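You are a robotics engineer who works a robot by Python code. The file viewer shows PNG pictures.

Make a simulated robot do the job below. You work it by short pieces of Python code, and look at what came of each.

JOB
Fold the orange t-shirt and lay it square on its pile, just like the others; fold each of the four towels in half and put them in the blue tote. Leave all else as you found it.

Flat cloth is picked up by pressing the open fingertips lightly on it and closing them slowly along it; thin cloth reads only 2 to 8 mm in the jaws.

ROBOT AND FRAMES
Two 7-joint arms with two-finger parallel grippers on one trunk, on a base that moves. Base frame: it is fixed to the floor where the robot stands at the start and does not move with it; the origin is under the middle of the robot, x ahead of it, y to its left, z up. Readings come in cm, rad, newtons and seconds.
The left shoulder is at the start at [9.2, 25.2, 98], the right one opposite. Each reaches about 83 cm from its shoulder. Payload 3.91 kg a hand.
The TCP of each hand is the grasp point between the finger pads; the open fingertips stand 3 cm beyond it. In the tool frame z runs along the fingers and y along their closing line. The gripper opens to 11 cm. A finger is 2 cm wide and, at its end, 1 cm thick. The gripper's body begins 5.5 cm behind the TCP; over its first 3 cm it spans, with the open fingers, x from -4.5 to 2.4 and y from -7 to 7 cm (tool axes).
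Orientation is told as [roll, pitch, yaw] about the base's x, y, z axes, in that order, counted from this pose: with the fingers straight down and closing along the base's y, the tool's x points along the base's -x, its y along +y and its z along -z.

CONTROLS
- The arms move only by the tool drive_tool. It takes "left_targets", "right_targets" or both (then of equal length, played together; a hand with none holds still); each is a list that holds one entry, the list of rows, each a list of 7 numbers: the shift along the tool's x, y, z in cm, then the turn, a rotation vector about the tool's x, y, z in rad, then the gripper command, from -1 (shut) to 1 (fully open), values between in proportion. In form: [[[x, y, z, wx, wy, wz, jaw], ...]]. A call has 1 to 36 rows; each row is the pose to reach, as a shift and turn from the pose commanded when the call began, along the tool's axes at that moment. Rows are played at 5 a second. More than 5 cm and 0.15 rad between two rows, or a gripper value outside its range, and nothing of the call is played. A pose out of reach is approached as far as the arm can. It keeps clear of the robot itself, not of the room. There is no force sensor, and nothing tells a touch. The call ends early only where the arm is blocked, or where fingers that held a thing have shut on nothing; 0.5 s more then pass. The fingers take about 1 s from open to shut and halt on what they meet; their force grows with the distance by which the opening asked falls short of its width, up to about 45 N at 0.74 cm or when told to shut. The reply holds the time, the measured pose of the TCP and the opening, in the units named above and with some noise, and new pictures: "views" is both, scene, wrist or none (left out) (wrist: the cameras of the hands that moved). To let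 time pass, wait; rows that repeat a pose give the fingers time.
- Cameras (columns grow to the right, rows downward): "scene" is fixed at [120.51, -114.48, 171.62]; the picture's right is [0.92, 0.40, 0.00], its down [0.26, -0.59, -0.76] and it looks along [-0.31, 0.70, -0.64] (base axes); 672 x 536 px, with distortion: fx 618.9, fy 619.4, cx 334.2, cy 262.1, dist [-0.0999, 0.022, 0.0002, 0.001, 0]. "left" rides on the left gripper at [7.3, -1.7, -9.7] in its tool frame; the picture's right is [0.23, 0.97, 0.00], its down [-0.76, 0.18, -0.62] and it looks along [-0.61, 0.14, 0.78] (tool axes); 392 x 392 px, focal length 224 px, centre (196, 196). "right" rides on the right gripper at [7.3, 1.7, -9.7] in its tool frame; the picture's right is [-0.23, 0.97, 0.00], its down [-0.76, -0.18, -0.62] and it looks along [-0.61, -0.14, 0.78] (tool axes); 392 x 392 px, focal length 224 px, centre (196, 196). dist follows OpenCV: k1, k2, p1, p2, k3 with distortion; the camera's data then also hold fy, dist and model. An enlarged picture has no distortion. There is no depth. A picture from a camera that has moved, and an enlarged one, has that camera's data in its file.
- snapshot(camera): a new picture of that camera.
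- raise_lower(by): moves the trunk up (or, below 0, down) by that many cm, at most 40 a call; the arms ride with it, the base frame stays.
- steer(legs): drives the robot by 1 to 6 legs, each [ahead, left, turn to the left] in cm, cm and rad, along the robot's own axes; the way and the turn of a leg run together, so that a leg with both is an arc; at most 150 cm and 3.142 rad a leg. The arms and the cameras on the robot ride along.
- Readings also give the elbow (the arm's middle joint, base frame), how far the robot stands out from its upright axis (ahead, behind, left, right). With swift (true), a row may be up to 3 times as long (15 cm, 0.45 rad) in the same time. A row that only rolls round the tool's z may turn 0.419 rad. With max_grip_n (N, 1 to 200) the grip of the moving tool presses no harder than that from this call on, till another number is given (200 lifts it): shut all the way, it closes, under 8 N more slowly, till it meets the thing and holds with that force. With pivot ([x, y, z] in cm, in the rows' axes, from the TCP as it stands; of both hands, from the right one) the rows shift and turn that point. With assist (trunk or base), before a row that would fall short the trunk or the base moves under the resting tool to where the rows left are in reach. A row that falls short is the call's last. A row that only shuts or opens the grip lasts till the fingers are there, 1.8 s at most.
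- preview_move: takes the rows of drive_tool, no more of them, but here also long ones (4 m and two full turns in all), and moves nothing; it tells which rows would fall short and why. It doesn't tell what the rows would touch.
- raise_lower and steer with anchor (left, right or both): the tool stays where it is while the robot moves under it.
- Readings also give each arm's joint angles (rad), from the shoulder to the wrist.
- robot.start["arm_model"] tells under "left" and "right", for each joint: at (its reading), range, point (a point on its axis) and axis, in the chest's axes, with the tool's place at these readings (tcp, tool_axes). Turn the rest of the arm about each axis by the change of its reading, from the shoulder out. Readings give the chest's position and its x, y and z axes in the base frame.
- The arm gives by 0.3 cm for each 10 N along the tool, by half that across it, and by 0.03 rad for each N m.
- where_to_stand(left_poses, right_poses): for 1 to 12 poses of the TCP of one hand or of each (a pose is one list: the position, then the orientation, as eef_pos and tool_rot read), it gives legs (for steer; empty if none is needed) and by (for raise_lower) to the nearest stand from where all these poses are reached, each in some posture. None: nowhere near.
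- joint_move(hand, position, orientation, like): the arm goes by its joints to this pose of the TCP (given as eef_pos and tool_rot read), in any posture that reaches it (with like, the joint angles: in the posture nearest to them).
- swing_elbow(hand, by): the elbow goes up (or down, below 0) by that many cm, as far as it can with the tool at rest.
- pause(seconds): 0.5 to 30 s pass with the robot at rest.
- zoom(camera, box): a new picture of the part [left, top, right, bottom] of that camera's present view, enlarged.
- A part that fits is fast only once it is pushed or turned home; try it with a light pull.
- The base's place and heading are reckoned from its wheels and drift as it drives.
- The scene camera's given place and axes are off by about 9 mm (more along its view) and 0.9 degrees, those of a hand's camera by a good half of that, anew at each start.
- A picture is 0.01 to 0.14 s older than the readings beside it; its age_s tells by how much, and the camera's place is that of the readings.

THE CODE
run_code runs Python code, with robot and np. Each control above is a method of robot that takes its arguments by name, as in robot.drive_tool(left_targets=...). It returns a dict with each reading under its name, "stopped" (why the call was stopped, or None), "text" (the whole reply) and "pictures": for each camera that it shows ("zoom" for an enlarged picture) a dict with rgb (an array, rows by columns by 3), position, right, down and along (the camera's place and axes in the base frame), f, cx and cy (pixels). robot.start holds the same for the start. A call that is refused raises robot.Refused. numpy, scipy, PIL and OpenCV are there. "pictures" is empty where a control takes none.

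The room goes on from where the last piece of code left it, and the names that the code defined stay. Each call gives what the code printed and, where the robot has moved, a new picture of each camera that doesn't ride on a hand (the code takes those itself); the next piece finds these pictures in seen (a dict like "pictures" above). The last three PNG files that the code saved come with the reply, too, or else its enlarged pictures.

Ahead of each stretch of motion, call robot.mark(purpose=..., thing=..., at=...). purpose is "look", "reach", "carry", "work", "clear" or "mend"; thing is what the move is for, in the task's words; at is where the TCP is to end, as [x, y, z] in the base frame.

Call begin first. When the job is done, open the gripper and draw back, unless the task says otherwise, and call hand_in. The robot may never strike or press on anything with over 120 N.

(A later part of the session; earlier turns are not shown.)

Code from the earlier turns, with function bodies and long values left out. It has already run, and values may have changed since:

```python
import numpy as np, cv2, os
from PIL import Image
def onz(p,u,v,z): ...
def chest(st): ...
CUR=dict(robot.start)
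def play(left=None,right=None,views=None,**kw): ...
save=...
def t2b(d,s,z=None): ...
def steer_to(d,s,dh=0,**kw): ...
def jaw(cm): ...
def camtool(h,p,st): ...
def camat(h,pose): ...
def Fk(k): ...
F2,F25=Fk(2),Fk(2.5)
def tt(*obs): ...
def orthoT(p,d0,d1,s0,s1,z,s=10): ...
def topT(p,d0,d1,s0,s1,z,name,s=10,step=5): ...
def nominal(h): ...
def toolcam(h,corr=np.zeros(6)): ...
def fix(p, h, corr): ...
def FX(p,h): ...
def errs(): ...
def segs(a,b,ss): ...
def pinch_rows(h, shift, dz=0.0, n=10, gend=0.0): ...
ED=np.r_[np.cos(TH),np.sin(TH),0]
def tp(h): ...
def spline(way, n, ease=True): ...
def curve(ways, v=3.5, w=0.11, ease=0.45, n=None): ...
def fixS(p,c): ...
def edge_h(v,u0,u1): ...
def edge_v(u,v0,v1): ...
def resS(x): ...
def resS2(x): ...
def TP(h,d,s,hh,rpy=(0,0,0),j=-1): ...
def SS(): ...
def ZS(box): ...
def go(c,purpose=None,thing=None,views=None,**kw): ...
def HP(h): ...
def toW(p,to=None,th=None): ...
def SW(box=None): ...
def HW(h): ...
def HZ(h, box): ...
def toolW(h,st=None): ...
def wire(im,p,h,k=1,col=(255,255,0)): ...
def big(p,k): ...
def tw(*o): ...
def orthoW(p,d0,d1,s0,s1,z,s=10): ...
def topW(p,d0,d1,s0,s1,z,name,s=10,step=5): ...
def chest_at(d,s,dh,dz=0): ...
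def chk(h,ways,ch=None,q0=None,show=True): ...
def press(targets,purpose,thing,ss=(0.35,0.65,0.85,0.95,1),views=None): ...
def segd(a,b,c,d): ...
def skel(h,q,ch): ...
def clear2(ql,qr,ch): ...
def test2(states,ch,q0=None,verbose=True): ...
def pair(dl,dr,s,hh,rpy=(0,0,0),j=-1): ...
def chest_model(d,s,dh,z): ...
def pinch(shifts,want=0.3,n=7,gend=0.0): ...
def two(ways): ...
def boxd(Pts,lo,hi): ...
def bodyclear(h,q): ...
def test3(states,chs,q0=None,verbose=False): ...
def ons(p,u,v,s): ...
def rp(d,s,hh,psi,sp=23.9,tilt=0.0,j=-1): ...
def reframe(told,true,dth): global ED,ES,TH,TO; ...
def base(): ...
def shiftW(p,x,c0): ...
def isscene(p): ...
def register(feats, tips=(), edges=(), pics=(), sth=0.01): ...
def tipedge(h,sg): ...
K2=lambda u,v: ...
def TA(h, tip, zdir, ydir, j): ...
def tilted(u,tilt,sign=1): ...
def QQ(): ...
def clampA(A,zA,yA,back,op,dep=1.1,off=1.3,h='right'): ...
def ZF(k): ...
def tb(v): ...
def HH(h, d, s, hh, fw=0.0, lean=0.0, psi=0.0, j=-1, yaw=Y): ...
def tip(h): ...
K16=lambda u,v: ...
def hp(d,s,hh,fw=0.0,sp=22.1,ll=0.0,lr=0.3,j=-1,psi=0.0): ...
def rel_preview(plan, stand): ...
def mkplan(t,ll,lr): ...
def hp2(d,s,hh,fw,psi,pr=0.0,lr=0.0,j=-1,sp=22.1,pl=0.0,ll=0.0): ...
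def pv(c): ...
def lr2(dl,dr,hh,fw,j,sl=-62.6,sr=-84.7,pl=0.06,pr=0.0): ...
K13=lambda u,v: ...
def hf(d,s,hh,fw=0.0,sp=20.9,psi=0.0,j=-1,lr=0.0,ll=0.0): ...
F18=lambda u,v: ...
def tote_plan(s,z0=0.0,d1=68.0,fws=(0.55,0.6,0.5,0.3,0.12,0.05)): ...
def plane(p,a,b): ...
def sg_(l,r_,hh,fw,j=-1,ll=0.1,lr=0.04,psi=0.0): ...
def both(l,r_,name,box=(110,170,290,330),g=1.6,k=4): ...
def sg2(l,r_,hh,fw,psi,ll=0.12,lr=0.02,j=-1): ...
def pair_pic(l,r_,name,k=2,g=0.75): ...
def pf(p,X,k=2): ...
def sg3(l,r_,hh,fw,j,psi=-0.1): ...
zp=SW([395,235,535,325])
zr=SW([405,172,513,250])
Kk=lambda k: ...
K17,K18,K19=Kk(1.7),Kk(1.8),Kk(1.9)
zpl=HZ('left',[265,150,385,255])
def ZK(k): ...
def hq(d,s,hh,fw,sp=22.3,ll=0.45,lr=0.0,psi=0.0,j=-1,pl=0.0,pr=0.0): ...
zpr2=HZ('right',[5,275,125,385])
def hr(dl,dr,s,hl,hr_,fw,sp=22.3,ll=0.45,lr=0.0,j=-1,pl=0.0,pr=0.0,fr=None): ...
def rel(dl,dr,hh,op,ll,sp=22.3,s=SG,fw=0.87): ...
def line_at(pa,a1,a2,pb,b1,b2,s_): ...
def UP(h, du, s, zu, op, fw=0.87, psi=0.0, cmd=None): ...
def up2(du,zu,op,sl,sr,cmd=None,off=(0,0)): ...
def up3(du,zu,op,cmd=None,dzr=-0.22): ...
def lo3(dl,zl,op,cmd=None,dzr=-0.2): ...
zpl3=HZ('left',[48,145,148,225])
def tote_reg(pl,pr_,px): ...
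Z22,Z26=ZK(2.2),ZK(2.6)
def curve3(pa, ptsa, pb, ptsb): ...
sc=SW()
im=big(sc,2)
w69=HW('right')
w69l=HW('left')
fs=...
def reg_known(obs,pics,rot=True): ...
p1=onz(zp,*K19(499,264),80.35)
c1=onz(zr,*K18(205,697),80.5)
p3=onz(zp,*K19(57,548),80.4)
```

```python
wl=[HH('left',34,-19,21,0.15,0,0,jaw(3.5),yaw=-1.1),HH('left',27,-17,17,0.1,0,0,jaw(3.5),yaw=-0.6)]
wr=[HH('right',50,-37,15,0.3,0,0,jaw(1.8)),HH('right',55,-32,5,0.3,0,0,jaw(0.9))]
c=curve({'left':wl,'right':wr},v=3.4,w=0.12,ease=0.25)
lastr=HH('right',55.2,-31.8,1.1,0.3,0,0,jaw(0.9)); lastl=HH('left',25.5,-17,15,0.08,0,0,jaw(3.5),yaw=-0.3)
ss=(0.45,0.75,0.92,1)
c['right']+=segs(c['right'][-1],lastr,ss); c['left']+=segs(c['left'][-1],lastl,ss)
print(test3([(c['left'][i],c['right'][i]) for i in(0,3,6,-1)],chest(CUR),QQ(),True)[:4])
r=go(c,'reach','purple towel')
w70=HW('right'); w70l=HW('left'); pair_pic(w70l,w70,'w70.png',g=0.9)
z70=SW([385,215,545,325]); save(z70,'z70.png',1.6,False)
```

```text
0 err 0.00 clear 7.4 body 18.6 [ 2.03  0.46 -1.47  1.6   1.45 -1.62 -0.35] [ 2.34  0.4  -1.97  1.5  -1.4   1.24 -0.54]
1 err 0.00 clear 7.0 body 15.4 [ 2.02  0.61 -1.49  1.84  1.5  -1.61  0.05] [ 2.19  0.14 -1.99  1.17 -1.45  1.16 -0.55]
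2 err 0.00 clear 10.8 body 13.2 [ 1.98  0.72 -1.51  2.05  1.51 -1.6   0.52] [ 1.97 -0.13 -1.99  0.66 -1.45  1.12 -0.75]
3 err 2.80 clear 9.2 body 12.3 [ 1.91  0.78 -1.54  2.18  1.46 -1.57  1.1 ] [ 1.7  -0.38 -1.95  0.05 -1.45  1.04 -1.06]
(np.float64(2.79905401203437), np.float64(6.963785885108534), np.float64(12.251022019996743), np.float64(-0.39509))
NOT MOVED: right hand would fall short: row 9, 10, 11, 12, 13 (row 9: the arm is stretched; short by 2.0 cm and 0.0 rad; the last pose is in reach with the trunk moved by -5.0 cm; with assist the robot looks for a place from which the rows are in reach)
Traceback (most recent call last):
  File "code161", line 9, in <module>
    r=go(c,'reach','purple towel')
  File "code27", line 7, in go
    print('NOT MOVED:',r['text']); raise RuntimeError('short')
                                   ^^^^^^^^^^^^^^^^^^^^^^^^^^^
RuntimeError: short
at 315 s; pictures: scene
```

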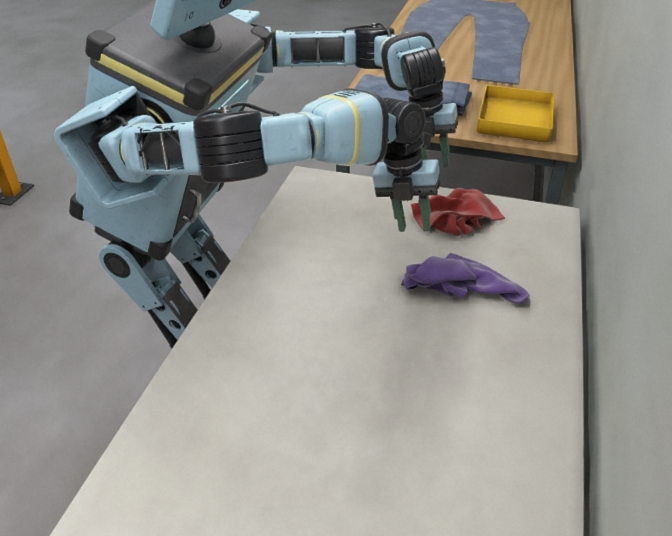

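```python
wr=[HH('right',50,-37,15,0.38,0.05,0,jaw(1.8)),HH('right',55,-32,5,0.47,0.1,0,jaw(0.9))]
c=curve({'left':wl,'right':wr},v=3.4,w=0.12,ease=0.25)
lastr=HH('right',55.5,-31.8,1.3,0.48,0.1,0,jaw(0.9))
c['right']+=segs(c['right'][-1],lastr,ss); c['left']+=segs(c['left'][-1],lastl,ss)
print(test3([(c['left'][i],c['right'][i]) for i in(0,3,6,-1)],chest(CUR),QQ(),True)[:4])
r=go(c,'reach','purple towel')
w70=HW('right'); w70l=HW('left'); pair_pic(w70l,w70,'w70.png',g=0.9)
z70=SW([385,215,545,325]); save(z70,'z70.png',1.6,False)
```

```text
0 err 0.00 clear 7.5 body 18.7 [ 2.03  0.46 -1.47  1.6   1.45 -1.62 -0.35] [ 2.34  0.41 -1.97  1.51 -1.41  1.23 -0.53]
1 err 0.00 clear 7.0 body 16.1 [ 2.02  0.61 -1.49  1.84  1.5  -1.61  0.05] [ 2.2   0.19 -2.    1.27 -1.53  1.08 -0.48]
2 err 0.00 clear 10.6 body 14.5 [ 1.98  0.72 -1.51  2.05  1.51 -1.6   0.52] [ 2.02  0.01 -2.02  0.96 -1.6   0.93 -0.53]
3 err 0.00 clear 12.9 body 13.8 [ 1.91  0.78 -1.54  2.18  1.46 -1.57  1.1 ] [ 1.79 -0.16 -2.03  0.58 -1.62  0.79 -0.69]
(np.float64(0.0010906062139588379), np.float64(7.005405514905986), np.float64(13.840469371604055), np.float64(0.13065203821066523))
{'left': [-0.06, -0.04, -0.0, 3.57], 'right': [-0.02, -0.0, 0.24, 0.88]}
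at 318 s; pictures: scene, w70.png, z70.png
```

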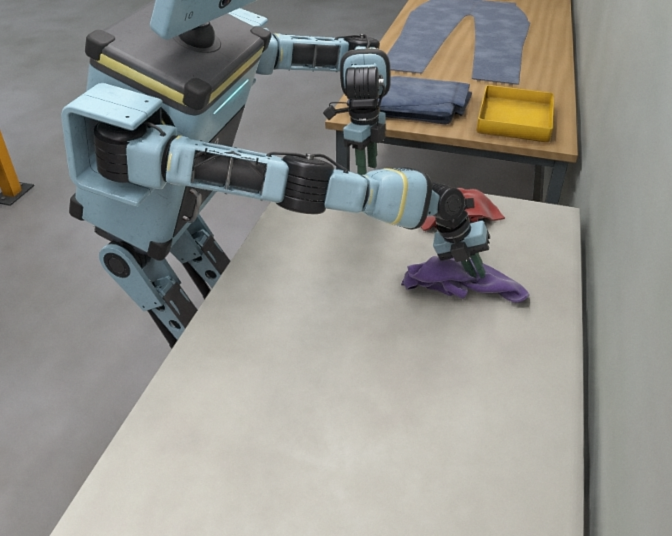

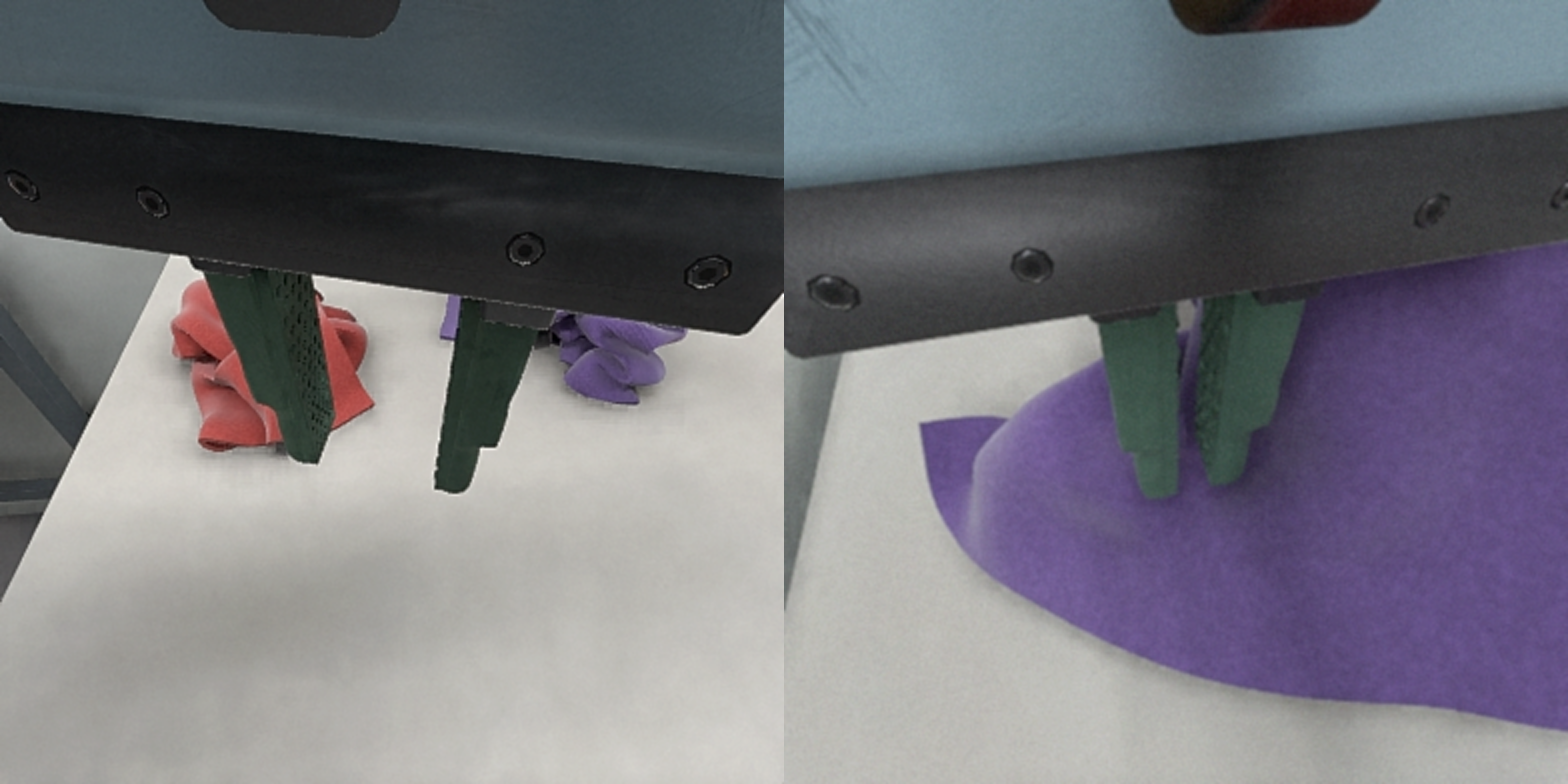

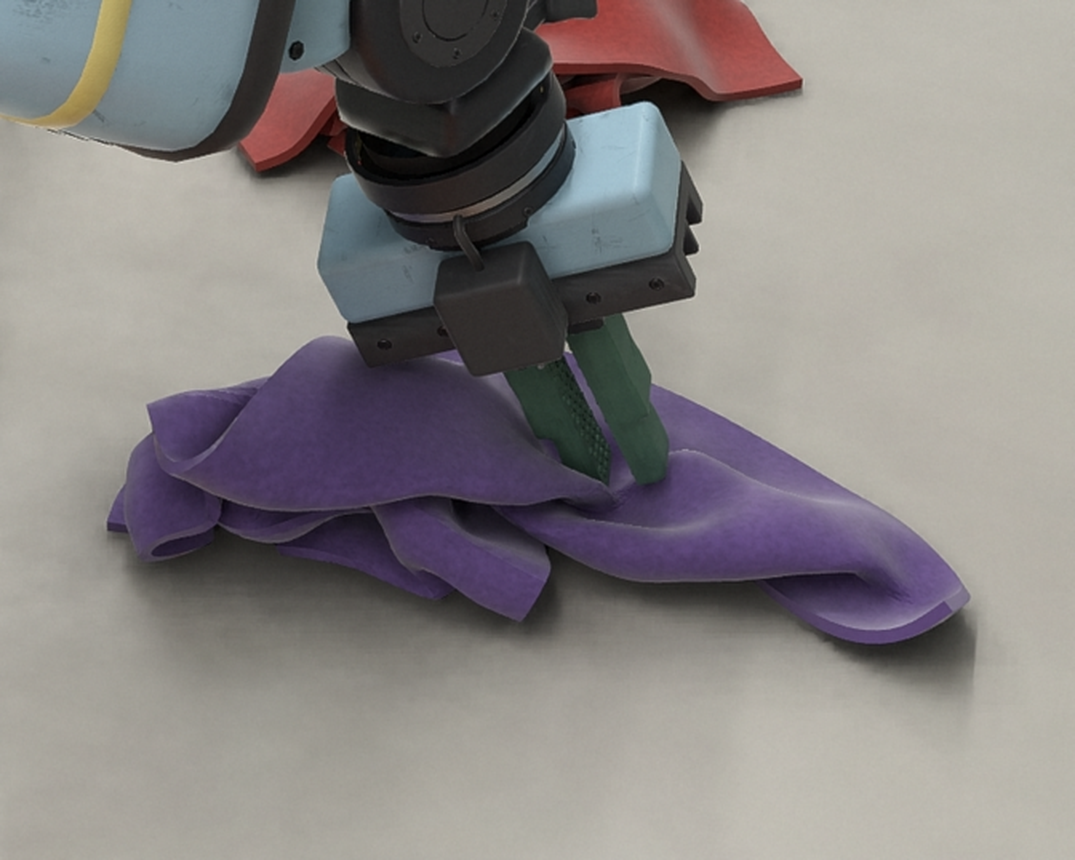

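```python
c=curve({'right':[HH('right',35.3,-34,1.2,0.36,0.1,0,jaw(0.9))]},v=2.0,ease=0.5); print(len(c['right']))
r=go(c,'work','purple towel')
w71=HW('right'); w71l=HW('left'); pair_pic(w71l,w71,'w71.png',g=0.9)
z71=SW([305,205,475,325]); save(z71,'z71.png',1.6,False)
```

```text
10
{'left': [-0.04, -0.04, 0.02, 3.57], 'right': [0.05, 0.01, 0.15, 0.92]}
at 321 s; pictures: scene, w71.png, z71.png
```

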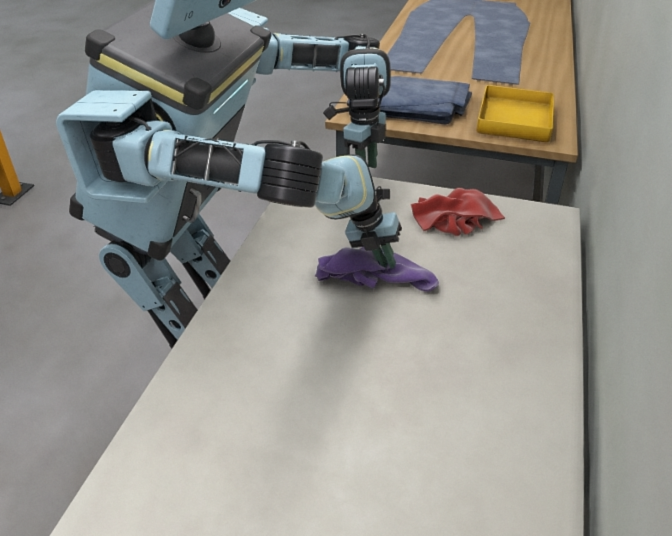

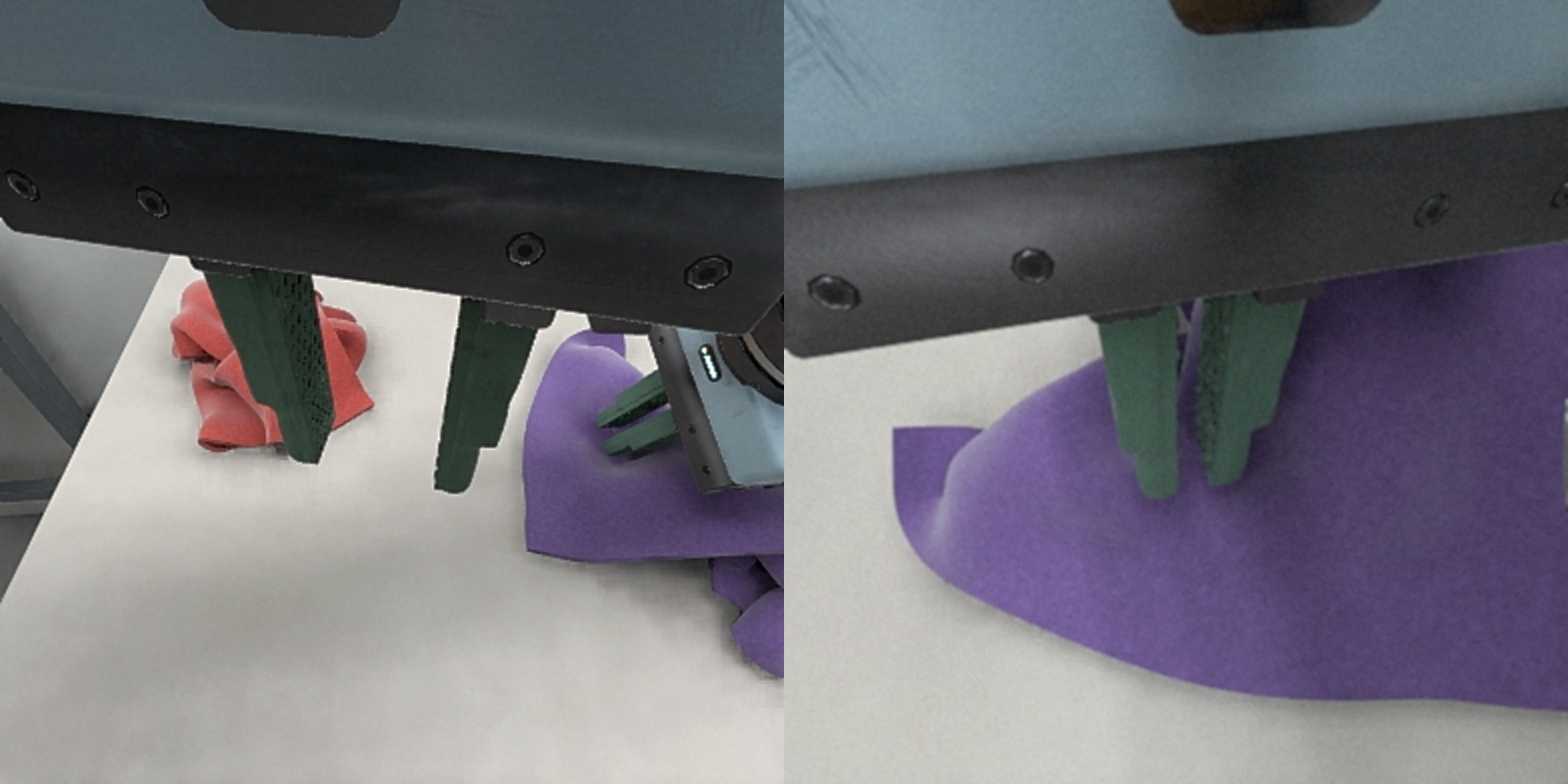

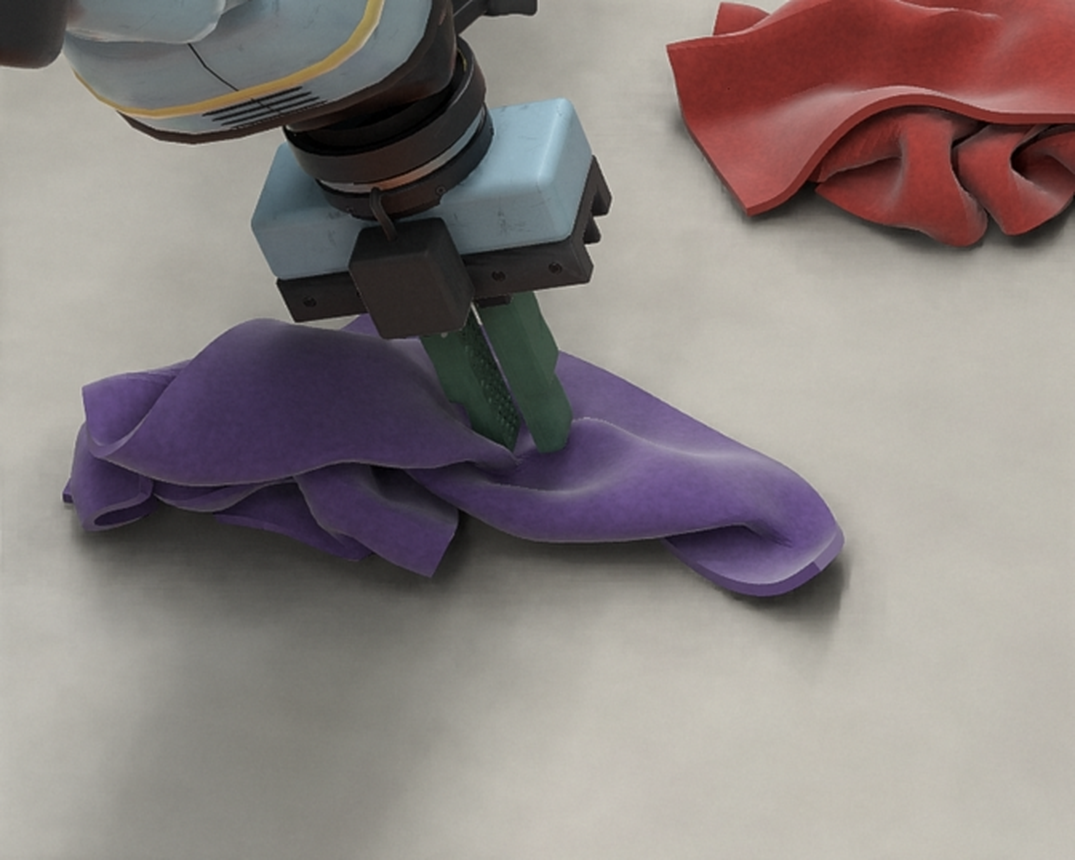

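```python
P2=tw((w71,*F2(109,428)),(w71l,*F2(625,336)),(z71,*K16(815,562))); print('P2',P2, tw((w71,*F2(109,428)),(w71l,*F2(625,336))))
print('P1',onz(w71l,*F2(526,549),80.5),onz(w71l,*F2(524,490),80.5),onz(w71l,*F2(570,558),80.55))
print('short'); print(curve3(w71,[F2(*u) for u in[(109,460),(112,500),(125,540),(160,578),(240,622)]],z71,[K16(*u) for u in[(815,562),(838,533),(825,505),(790,475),(730,440),(650,395),(560,352)]]))
print('long'); print(curve3(w71,[F2(*u) for u in[(135,426),(165,426),(195,428)]],z71,[K16(*u) for u in[(815,562),(790,578),(765,586),(730,578),(690,553),(667,540)]]))
```

```text
P2 (array([ 46.03, -39.12,  82.13]), array([0.61, 0.9 , 0.35])) (array([-20.66,  12.87, 140.12]), array([0.11, 0.11]))
P1 [ 27.72 -25.59  80.5 ] [ 31.7  -26.58  80.5 ] [ 26.96 -28.02  80.55]
short
[[ 44.43 -36.53  84.15   0.  ]
 [ 46.64 -36.46  81.88   0.  ]
 [ 46.14 -34.88  81.51   0.08]
 [ 45.44 -33.38  80.6    0.  ]
 [ 42.27 -31.12  80.46   0.  ]]
long
[[ 45.78 -39.35  81.97   0.  ]
 [ 44.94 -39.33  81.25   0.  ]
 [ 43.81 -38.97  80.82   0.01]]
at 321 s; pictures: none, as the robot has not moved
```

```python
wr=[HH('right',35.8,-34.3,5.5,0.3,0.1,0,jaw(1.3)),HH('right',40.5,-36.8,8,0.12,0.05,0,jaw(2.8)),HH('right',45.2,-38.2,5.2,0.0,0.0,0,jaw(3.4))]
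wl=[HH('left',25.7,-17.6,14.3,0.07,0.01,-0.02,jaw(3.5),yaw=-0.27),HH('left',27,-22,10,0.03,0.05,-0.12,jaw(3.5),yaw=-0.15),HH('left',28.55,-27.3,3.8,0.0,0.08,-0.24,jaw(3.5),yaw=0)]
c=curve({'left':wl,'right':wr},v=3.0,w=0.11,ease=0.35)
print(test3([(c['left'][i],c['right'][i]) for i in(0,2,4,-1)],chest(CUR),QQ(),True)[:4])
r=go(c,'reach','purple towel')
w72=HW('right'); w72l=HW('left'); pair_pic(w72l,w72,'w72.png',g=0.9)
z72=SW([395,245,460,305]); im=big(z72,1.4); wire(im,z72,'right',1.4); Image.fromarray(im).save('z72.png')
```

```text
0 err 0.00 clear 5.2 body 14.2 [ 1.83  0.77 -1.47  2.18  1.43 -1.62  1.09] [ 2.02  0.21 -2.06  1.71 -1.96  0.99  0.1 ]
1 err 0.00 clear 5.7 body 15.7 [ 1.78  0.7  -1.49  2.1   1.4  -1.57  1.11] [ 2.08  0.23 -2.    1.57 -1.64  1.05 -0.2 ]
2 err 0.00 clear 7.2 body 16.5 [ 1.7   0.56 -1.54  1.94  1.34 -1.49  1.12] [ 2.02  0.16 -1.96  1.22 -1.42  1.18 -0.54]
3 err 0.00 clear 7.4 body 15.8 [ 1.65  0.46 -1.56  1.81  1.31 -1.44  1.11] [ 1.94  0.06 -1.95  0.93 -1.35  1.26 -0.73]
(np.float64(0.00018781909817902403), np.float64(5.202968696318553), np.float64(14.16106168862212), np.float64(0.33795555376576925))
{'left': [-0.08, -0.08, 0.05, 3.57], 'right': [-0.01, -0.03, 0.01, 3.5]}
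at 323 s; pictures: scene, w72.png, z72.png
```

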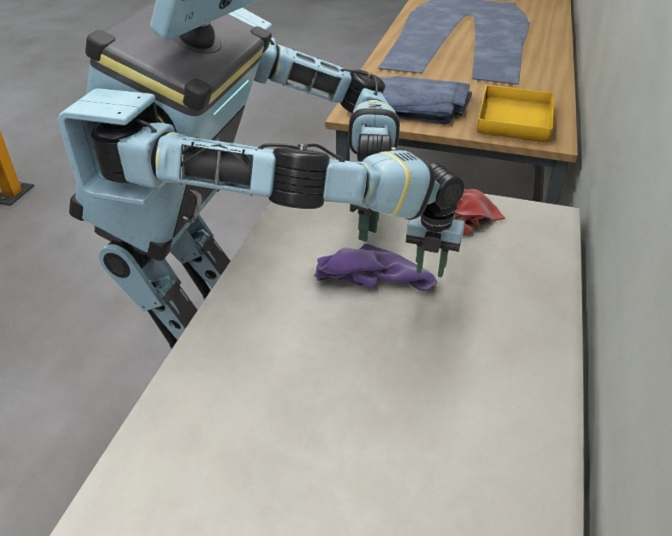

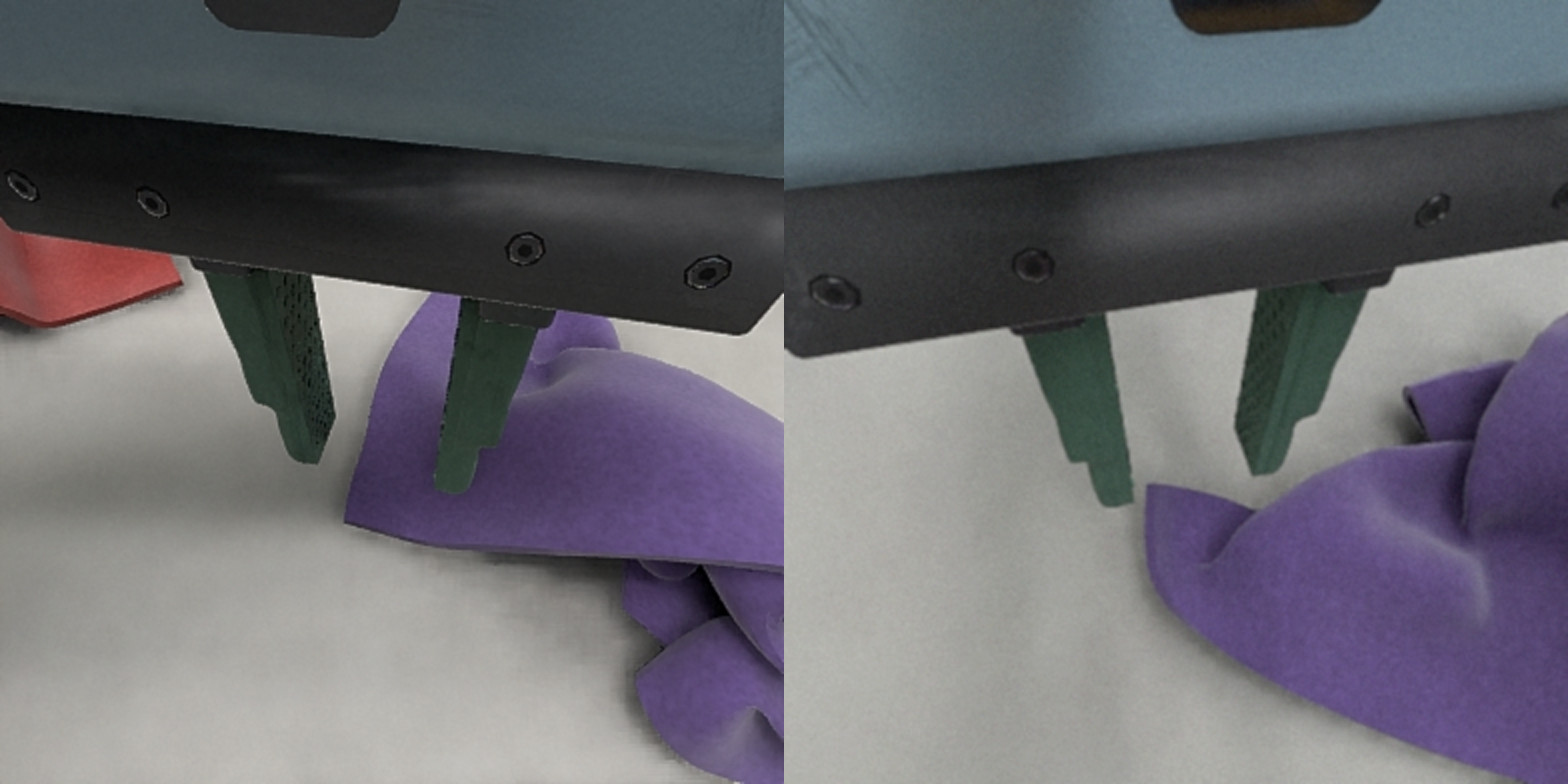

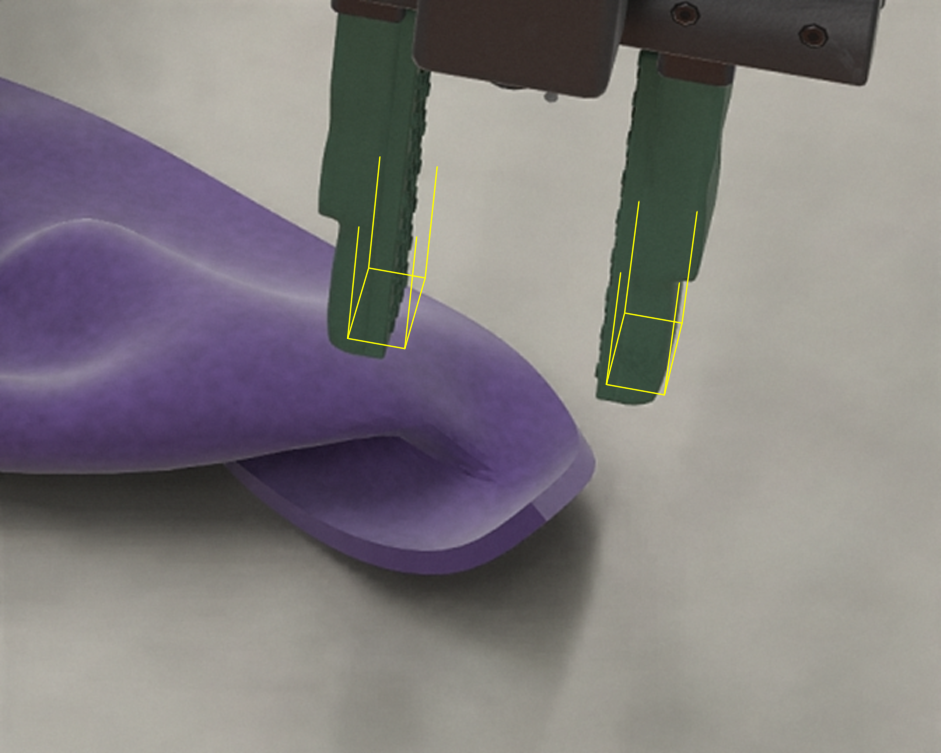

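```python
K14=Kk(1.4)
print('P2',tw((w72,*F2(1147-784,485)),(w71,*F2(109,428))),tw((w72,*F2(1147-784,485)),(z72,*K14(533,503))))
print('short'); print(curve3(w72,[F2(u-784,v) for u,v in[(1145,515),(1145,550),(1152,585),(1185,620)]],w71,[F2(*u) for u in[(109,428),(109,460),(110,490),(116,520),(130,548),(160,578),(240,622)]]))
print(curve3(w72,[F2(u-784,v) for u,v in[(1145,515),(1145,550),(1152,585)]],z72,[K14(*u) for u in[(533,503),(560,470),(578,435),(560,395),(520,350),(450,310),(330,245)]]))
print('long'); print(curve3(w72,[F2(u-784,v) for u,v in[(1175,486),(1205,492),(1235,503),(1255,511)]],z72,[K14(*u) for u in[(533,503),(495,530),(455,548),(410,548),(350,535),(290,503),(240,463)]]))
print('dimple',tw((w72,*F2(1208-784,563)),(z72,*K14(490,475))))
print('P1',tw((w72l,*F2(345,519)),(w71l,*F2(526,549))),onz(w72l,*F2(345,519),80.5),onz(w72l,*F2(356,455),80.5),onz(w72l,*F2(368,420),80.5),onz(w72l,*F2(420,542),80.55))
```

```text
P2 (array([ 46.36, -39.2 ,  82.65]), array([0.01, 0.01])) (array([ 46.14, -39.22,  82.65]), array([0.21, 0.21]))
short
[[ 46.63 -38.23  82.26   0.  ]
 [ 46.86 -37.11  81.86   0.  ]
 [ 46.84 -35.98  81.49   0.  ]
 [ 45.99 -34.63  81.6    0.  ]]
[[ 46.55 -37.84  83.17   0.11]
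 [ 46.62 -36.93  82.42   0.25]
 [ 46.56 -35.98  81.59   0.28]]
long
[[ 45.26 -39.3   81.89   0.  ]
 [ 44.04 -39.16  81.09   0.  ]
 [ 42.88 -38.62  80.62   0.01]
 [ 42.14 -38.17  80.47   0.  ]]
dimple (array([ 44.75, -36.48,  80.78]), array([0.12, 0.12]))
P1 (array([ 28.23, -26.15,  78.78]), array([0.19, 0.19])) [ 27.35 -26.19  80.5 ] [ 29.99 -26.52  80.5 ] [ 31.69 -26.98  80.5 ] [ 26.51 -28.88  80.55]
at 323 s; pictures: none, as the robot has not moved
```

```python
t={'left':HH('left',28.25,-27.65,0.02,0.0,0.08,-0.16,jaw(3.5),yaw=0),'right':HH('right',45.6,-38.3,0.6,0.0,0,0.08,jaw(3.5))}
r=press(t,'reach','purple towel',ss=(0.35,0.7,0.92,1))
both(None,None,'b73.png',g=1.3)
z73=SW([395,245,460,305]); save(z73,'z73.png',1.2,False)
```

```text
{'left': [-0.01, -0.05, 0.17, 3.57], 'right': [-0.03, 0.04, 0.05, 3.5]}
at 324 s; pictures: scene, b73.png, z73.png
```

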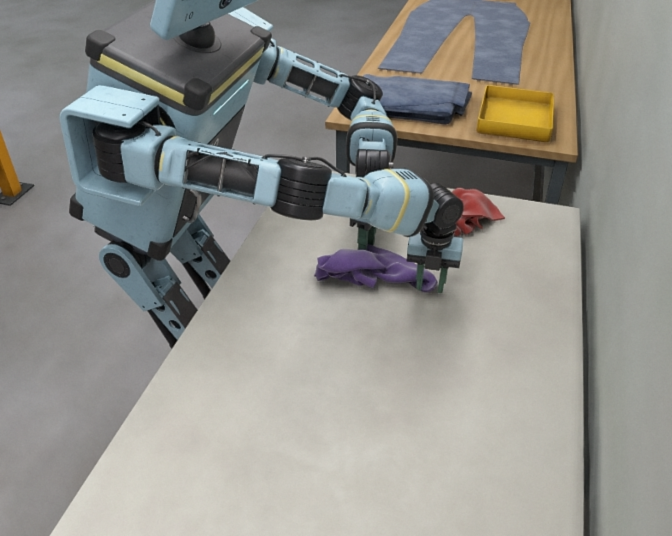

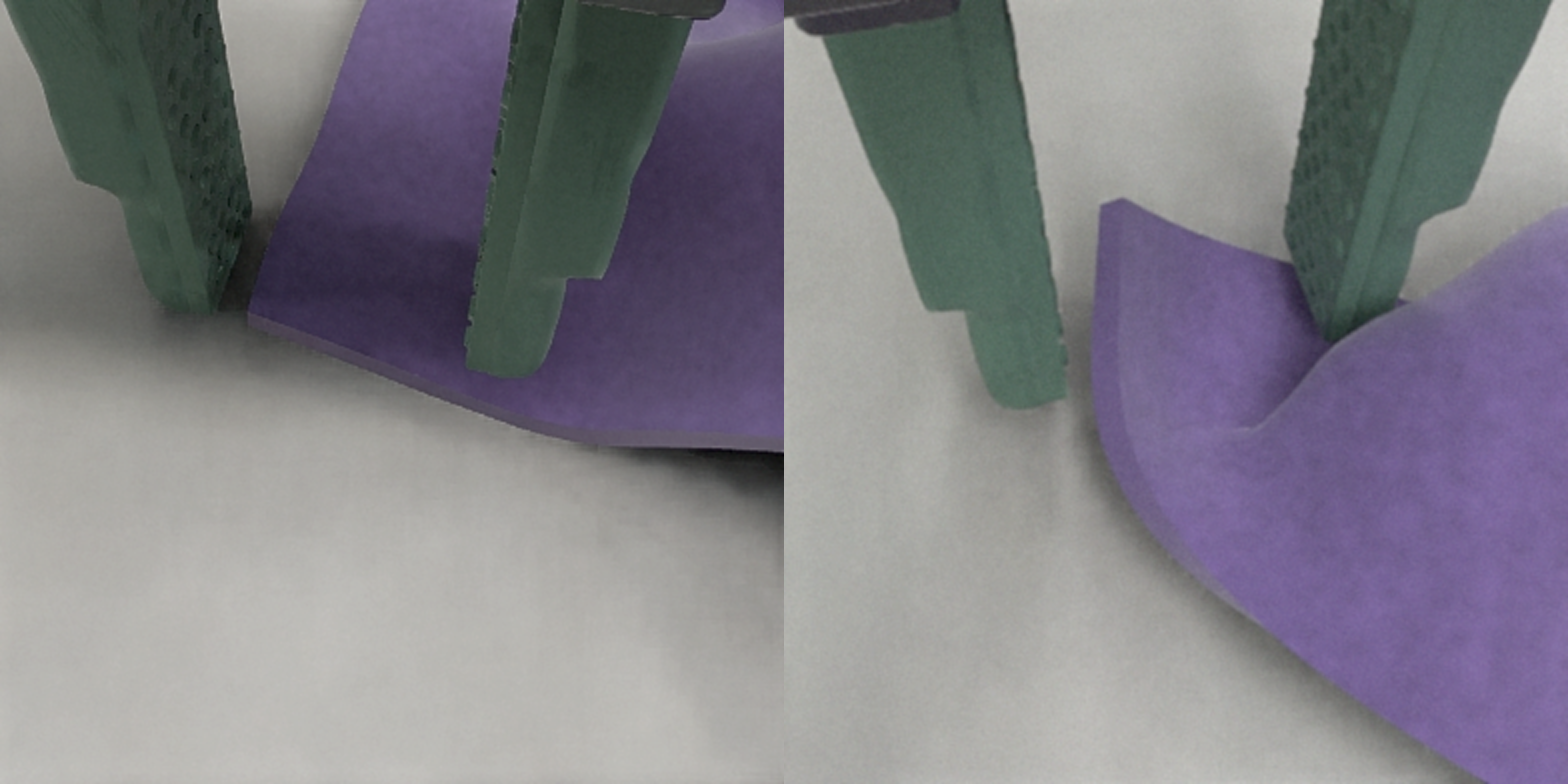

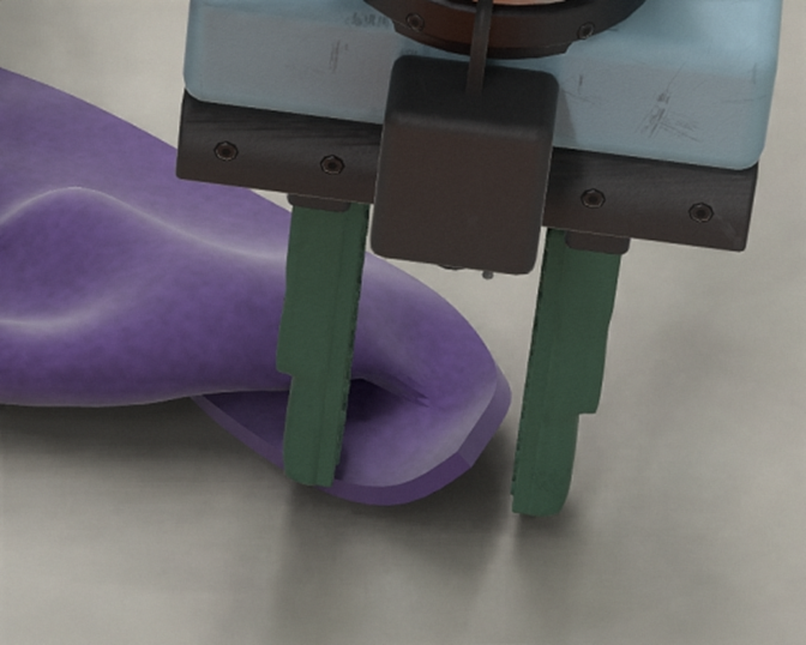

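```python
c={'left':pinch_rows('left',-1.5*tb([0.16,0.987,0]),-0.08,7),'right':pinch_rows('right',-0.35*ED+np.array([0,0,0.6]),0,7)}
r=play(**c); print(errs())
both(None,None,'b74.png',g=1.3)
z74=SW([395,245,460,305]); save(z74,'z74.png',1.2,False)
```

```text
{'left': [0.0, 0.01, 0.27, 0.48], 'right': [-0.03, 0.05, 0.0, 0.24]}
at 326 s; pictures: scene, b74.png, z74.png
```

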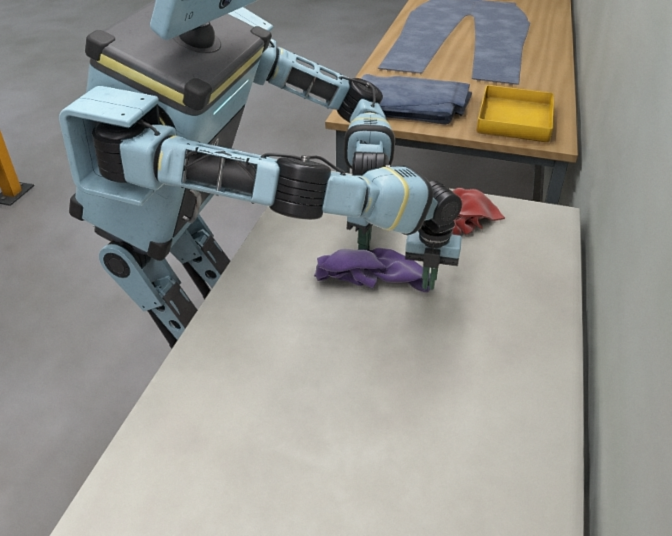

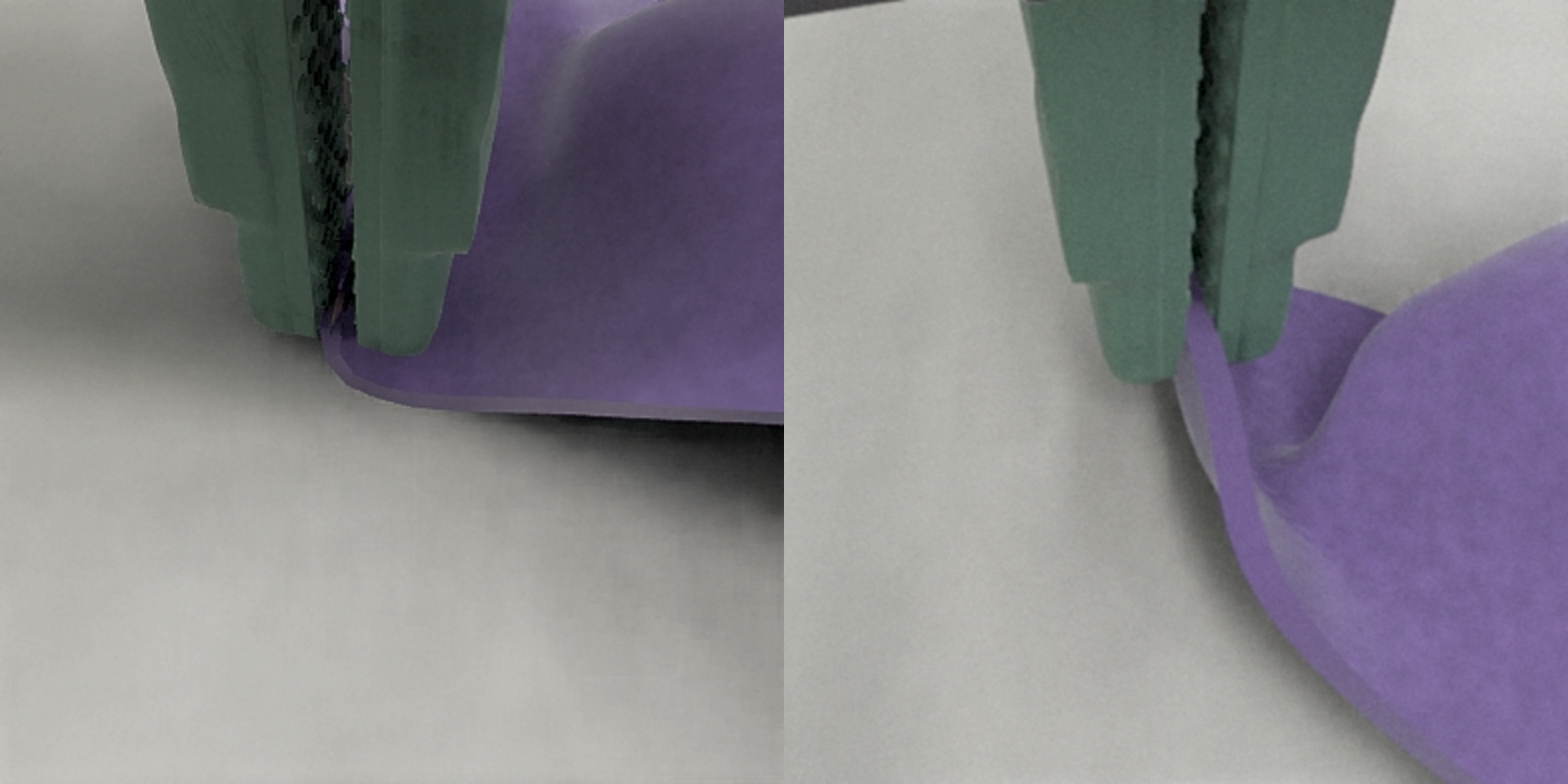

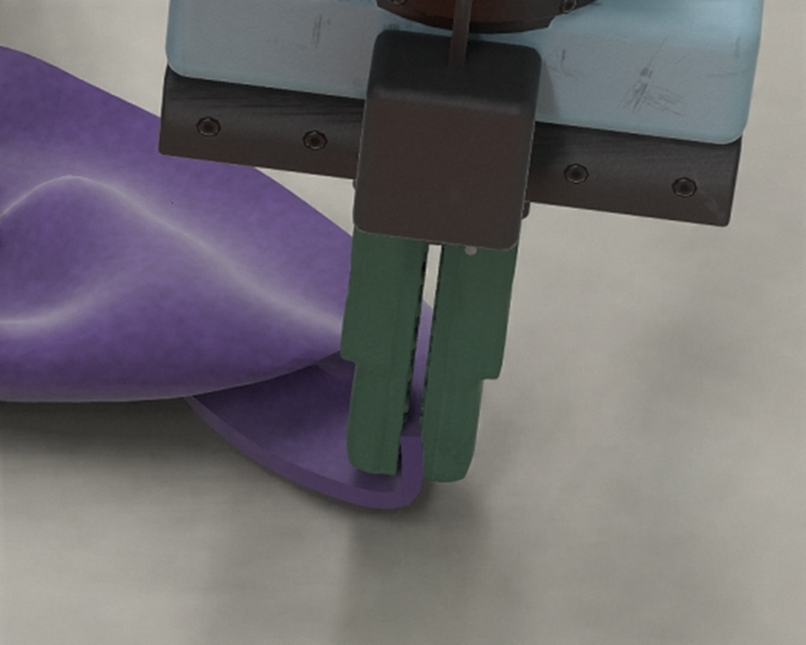

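```python
print(tip('left'),tip('right'))
wl=[HH('left',28.4,-27.7,7,0.02,0.08,-0.1,yaw=-0.35),HH('left',30,-24.8,19,0.1,0.08,0,yaw=-1.0),HH('left',31.5,-23.1,33,0.2,0.08,0,yaw=-1.47),HH('left',31,-22.75,46,0.3,0.08,0)]
wr=[HH('right',43.3,-40.8,8,0.04,0,0.12),HH('right',38,-44.2,19.5,0.1,0,0.12),HH('right',33,-45.2,33,0.2,0,0.03),HH('right',31,-45.25,46,0.3,0,0)]
c=curve({'left':wl,'right':wr},v=3.2,w=0.12)
print(len(c['left']),test3([(c['left'][i],c['right'][i]) for i in(0,4,8,12,-1)],chest(CUR),QQ(),True)[:4])
r=go(c,'work','purple towel')
z75=SW([250,20,510,300]); save(z75,'z75.png',1.8,False)
w75=HW('right'); w75l=HW('left'); pair_pic(w75l,w75,'w75.png',g=0.9)
```

```text
[ 28.01 -29.13  80.09] [ 45.25 -38.3   81.6 ]
0 err 0.00 clear 7.1 body 16.1 [ 1.51  0.41 -1.45  1.78  1.18 -1.51  1.11] [ 1.93  0.08 -2.01  0.96 -1.33  1.19 -0.81]
1 err 0.00 clear 7.0 body 16.9 [ 1.69  0.49 -1.39  1.92  1.34 -1.61  0.72] [ 2.17  0.3  -2.    1.41 -1.35  1.21 -0.65]
2 err 0.00 clear 6.4 body 15.2 [ 2.03  0.57 -1.38  1.94  1.58 -1.66  0.16] [ 2.45  0.48 -1.93  1.75 -1.29  1.33 -0.47]
3 err 0.00 clear 7.4 body 12.5 [ 2.4   0.56 -1.43  1.8   1.81 -1.69 -0.24] [ 2.62  0.53 -1.71  1.78 -1.2   1.57 -0.37]
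4 err 0.00 clear 8.1 body 9.2 [ 2.58  0.53 -1.47  1.69  1.91 -1.72 -0.36] [ 2.68  0.51 -1.6   1.67 -1.18  1.71 -0.38]
16 (np.float64(0.00019900137653944193), np.float64(6.386933695097509), np.float64(9.163233156962177), np.float64(0.2888998056515224))
{'left': [0.03, -0.01, -0.02, 0.24], 'right': [-0.03, -0.03, -0.05, 0.24]}
at 330 s; pictures: scene, z75.png, w75.png
```

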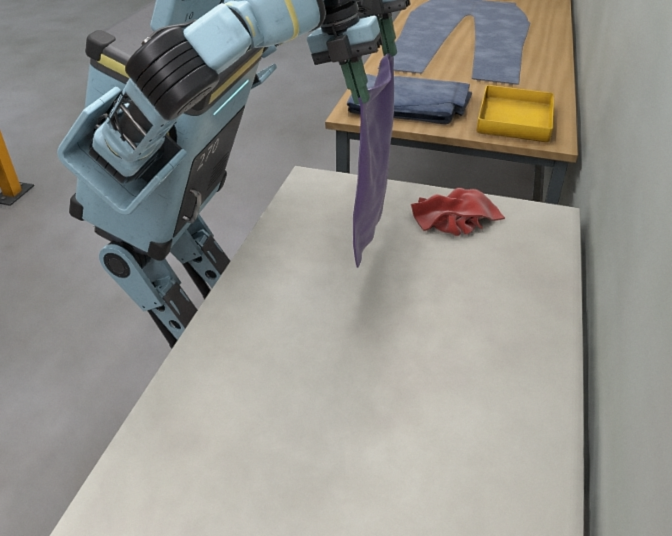

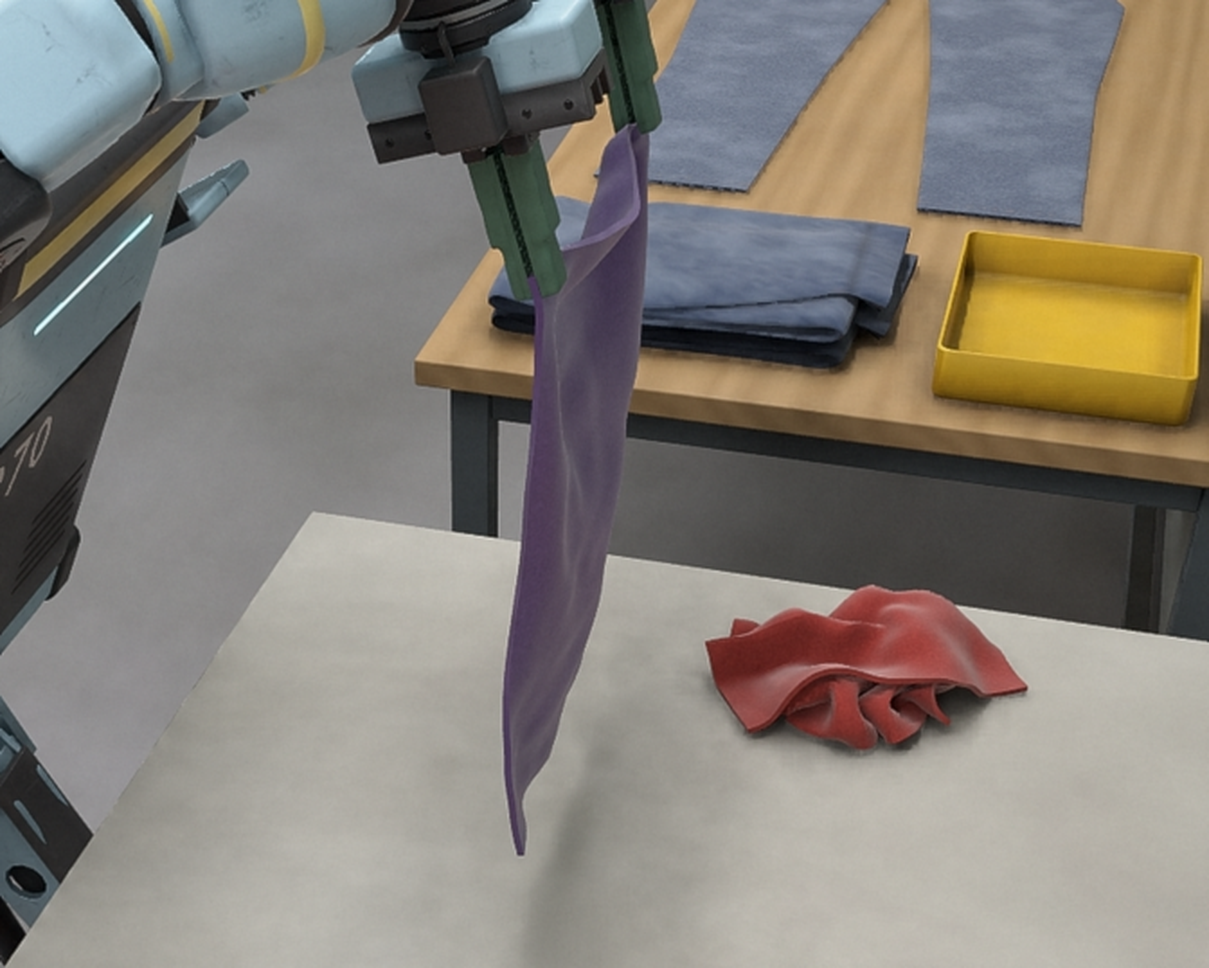

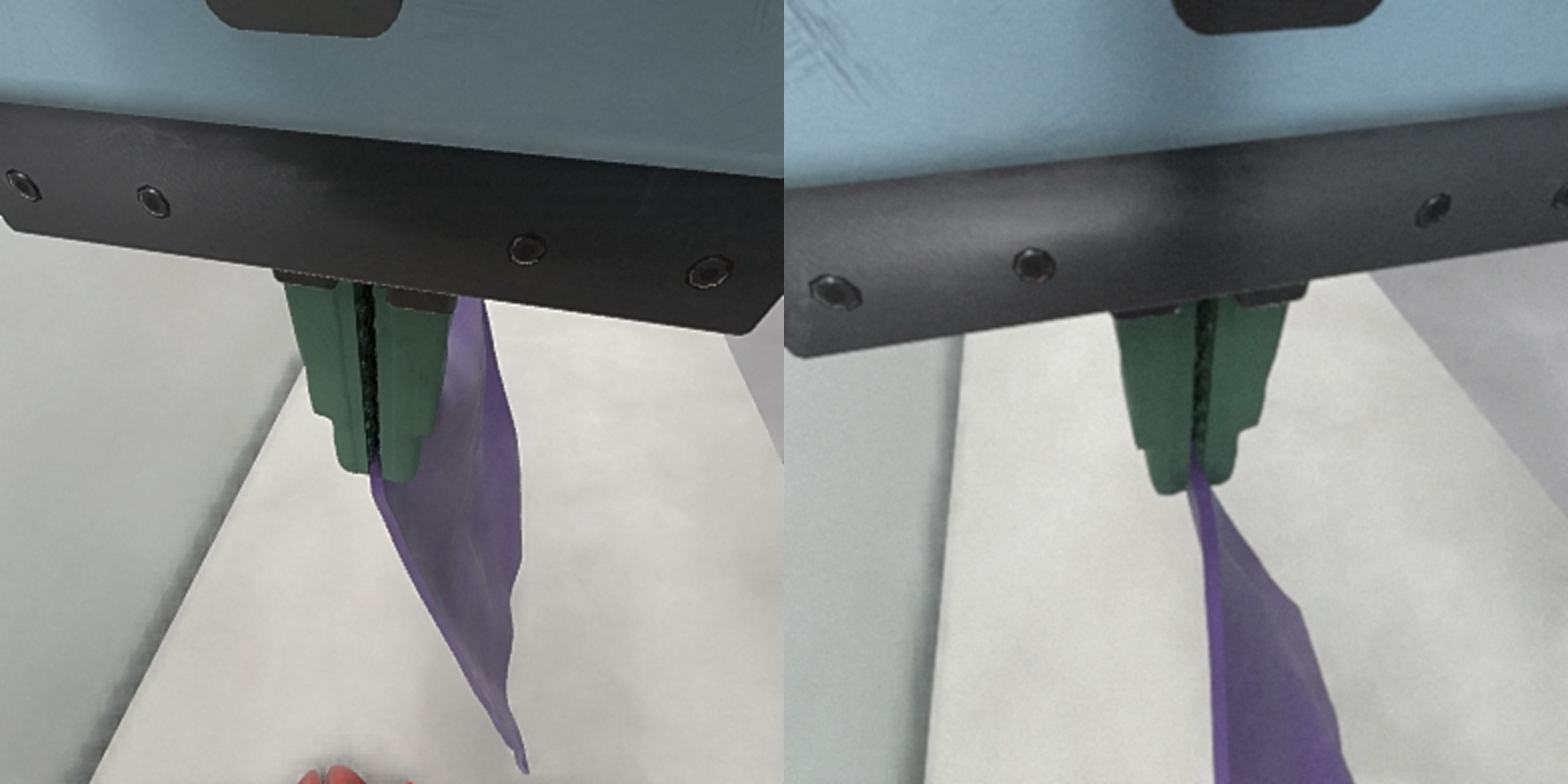

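```python
robot.mark(purpose='carry',thing='purple towel',at=list(map(float,t2b(-1.3,-71.3,129))))
r=steer_to(-47.6,-60,0)
print(errs())
z76=SW([130,40,390,400]); im=big(z76,1.8); wire(im,z76,'left',1.8); wire(im,z76,'right',1.8); Image.fromarray(im).save('z76.png')
w76=HW('right'); w76l=HW('left'); pair_pic(w76l,w76,'w76.png',g=0.9)
```

```text
base in table frame [-48.5  -60.14] 0.001906974100050085
{'left': [0.0, 0.0, 0.0, 0.24], 'right': [0.0, 0.0, 0.0, 0.24]}
at 334 s; pictures: scene, z76.png, w76.png
```

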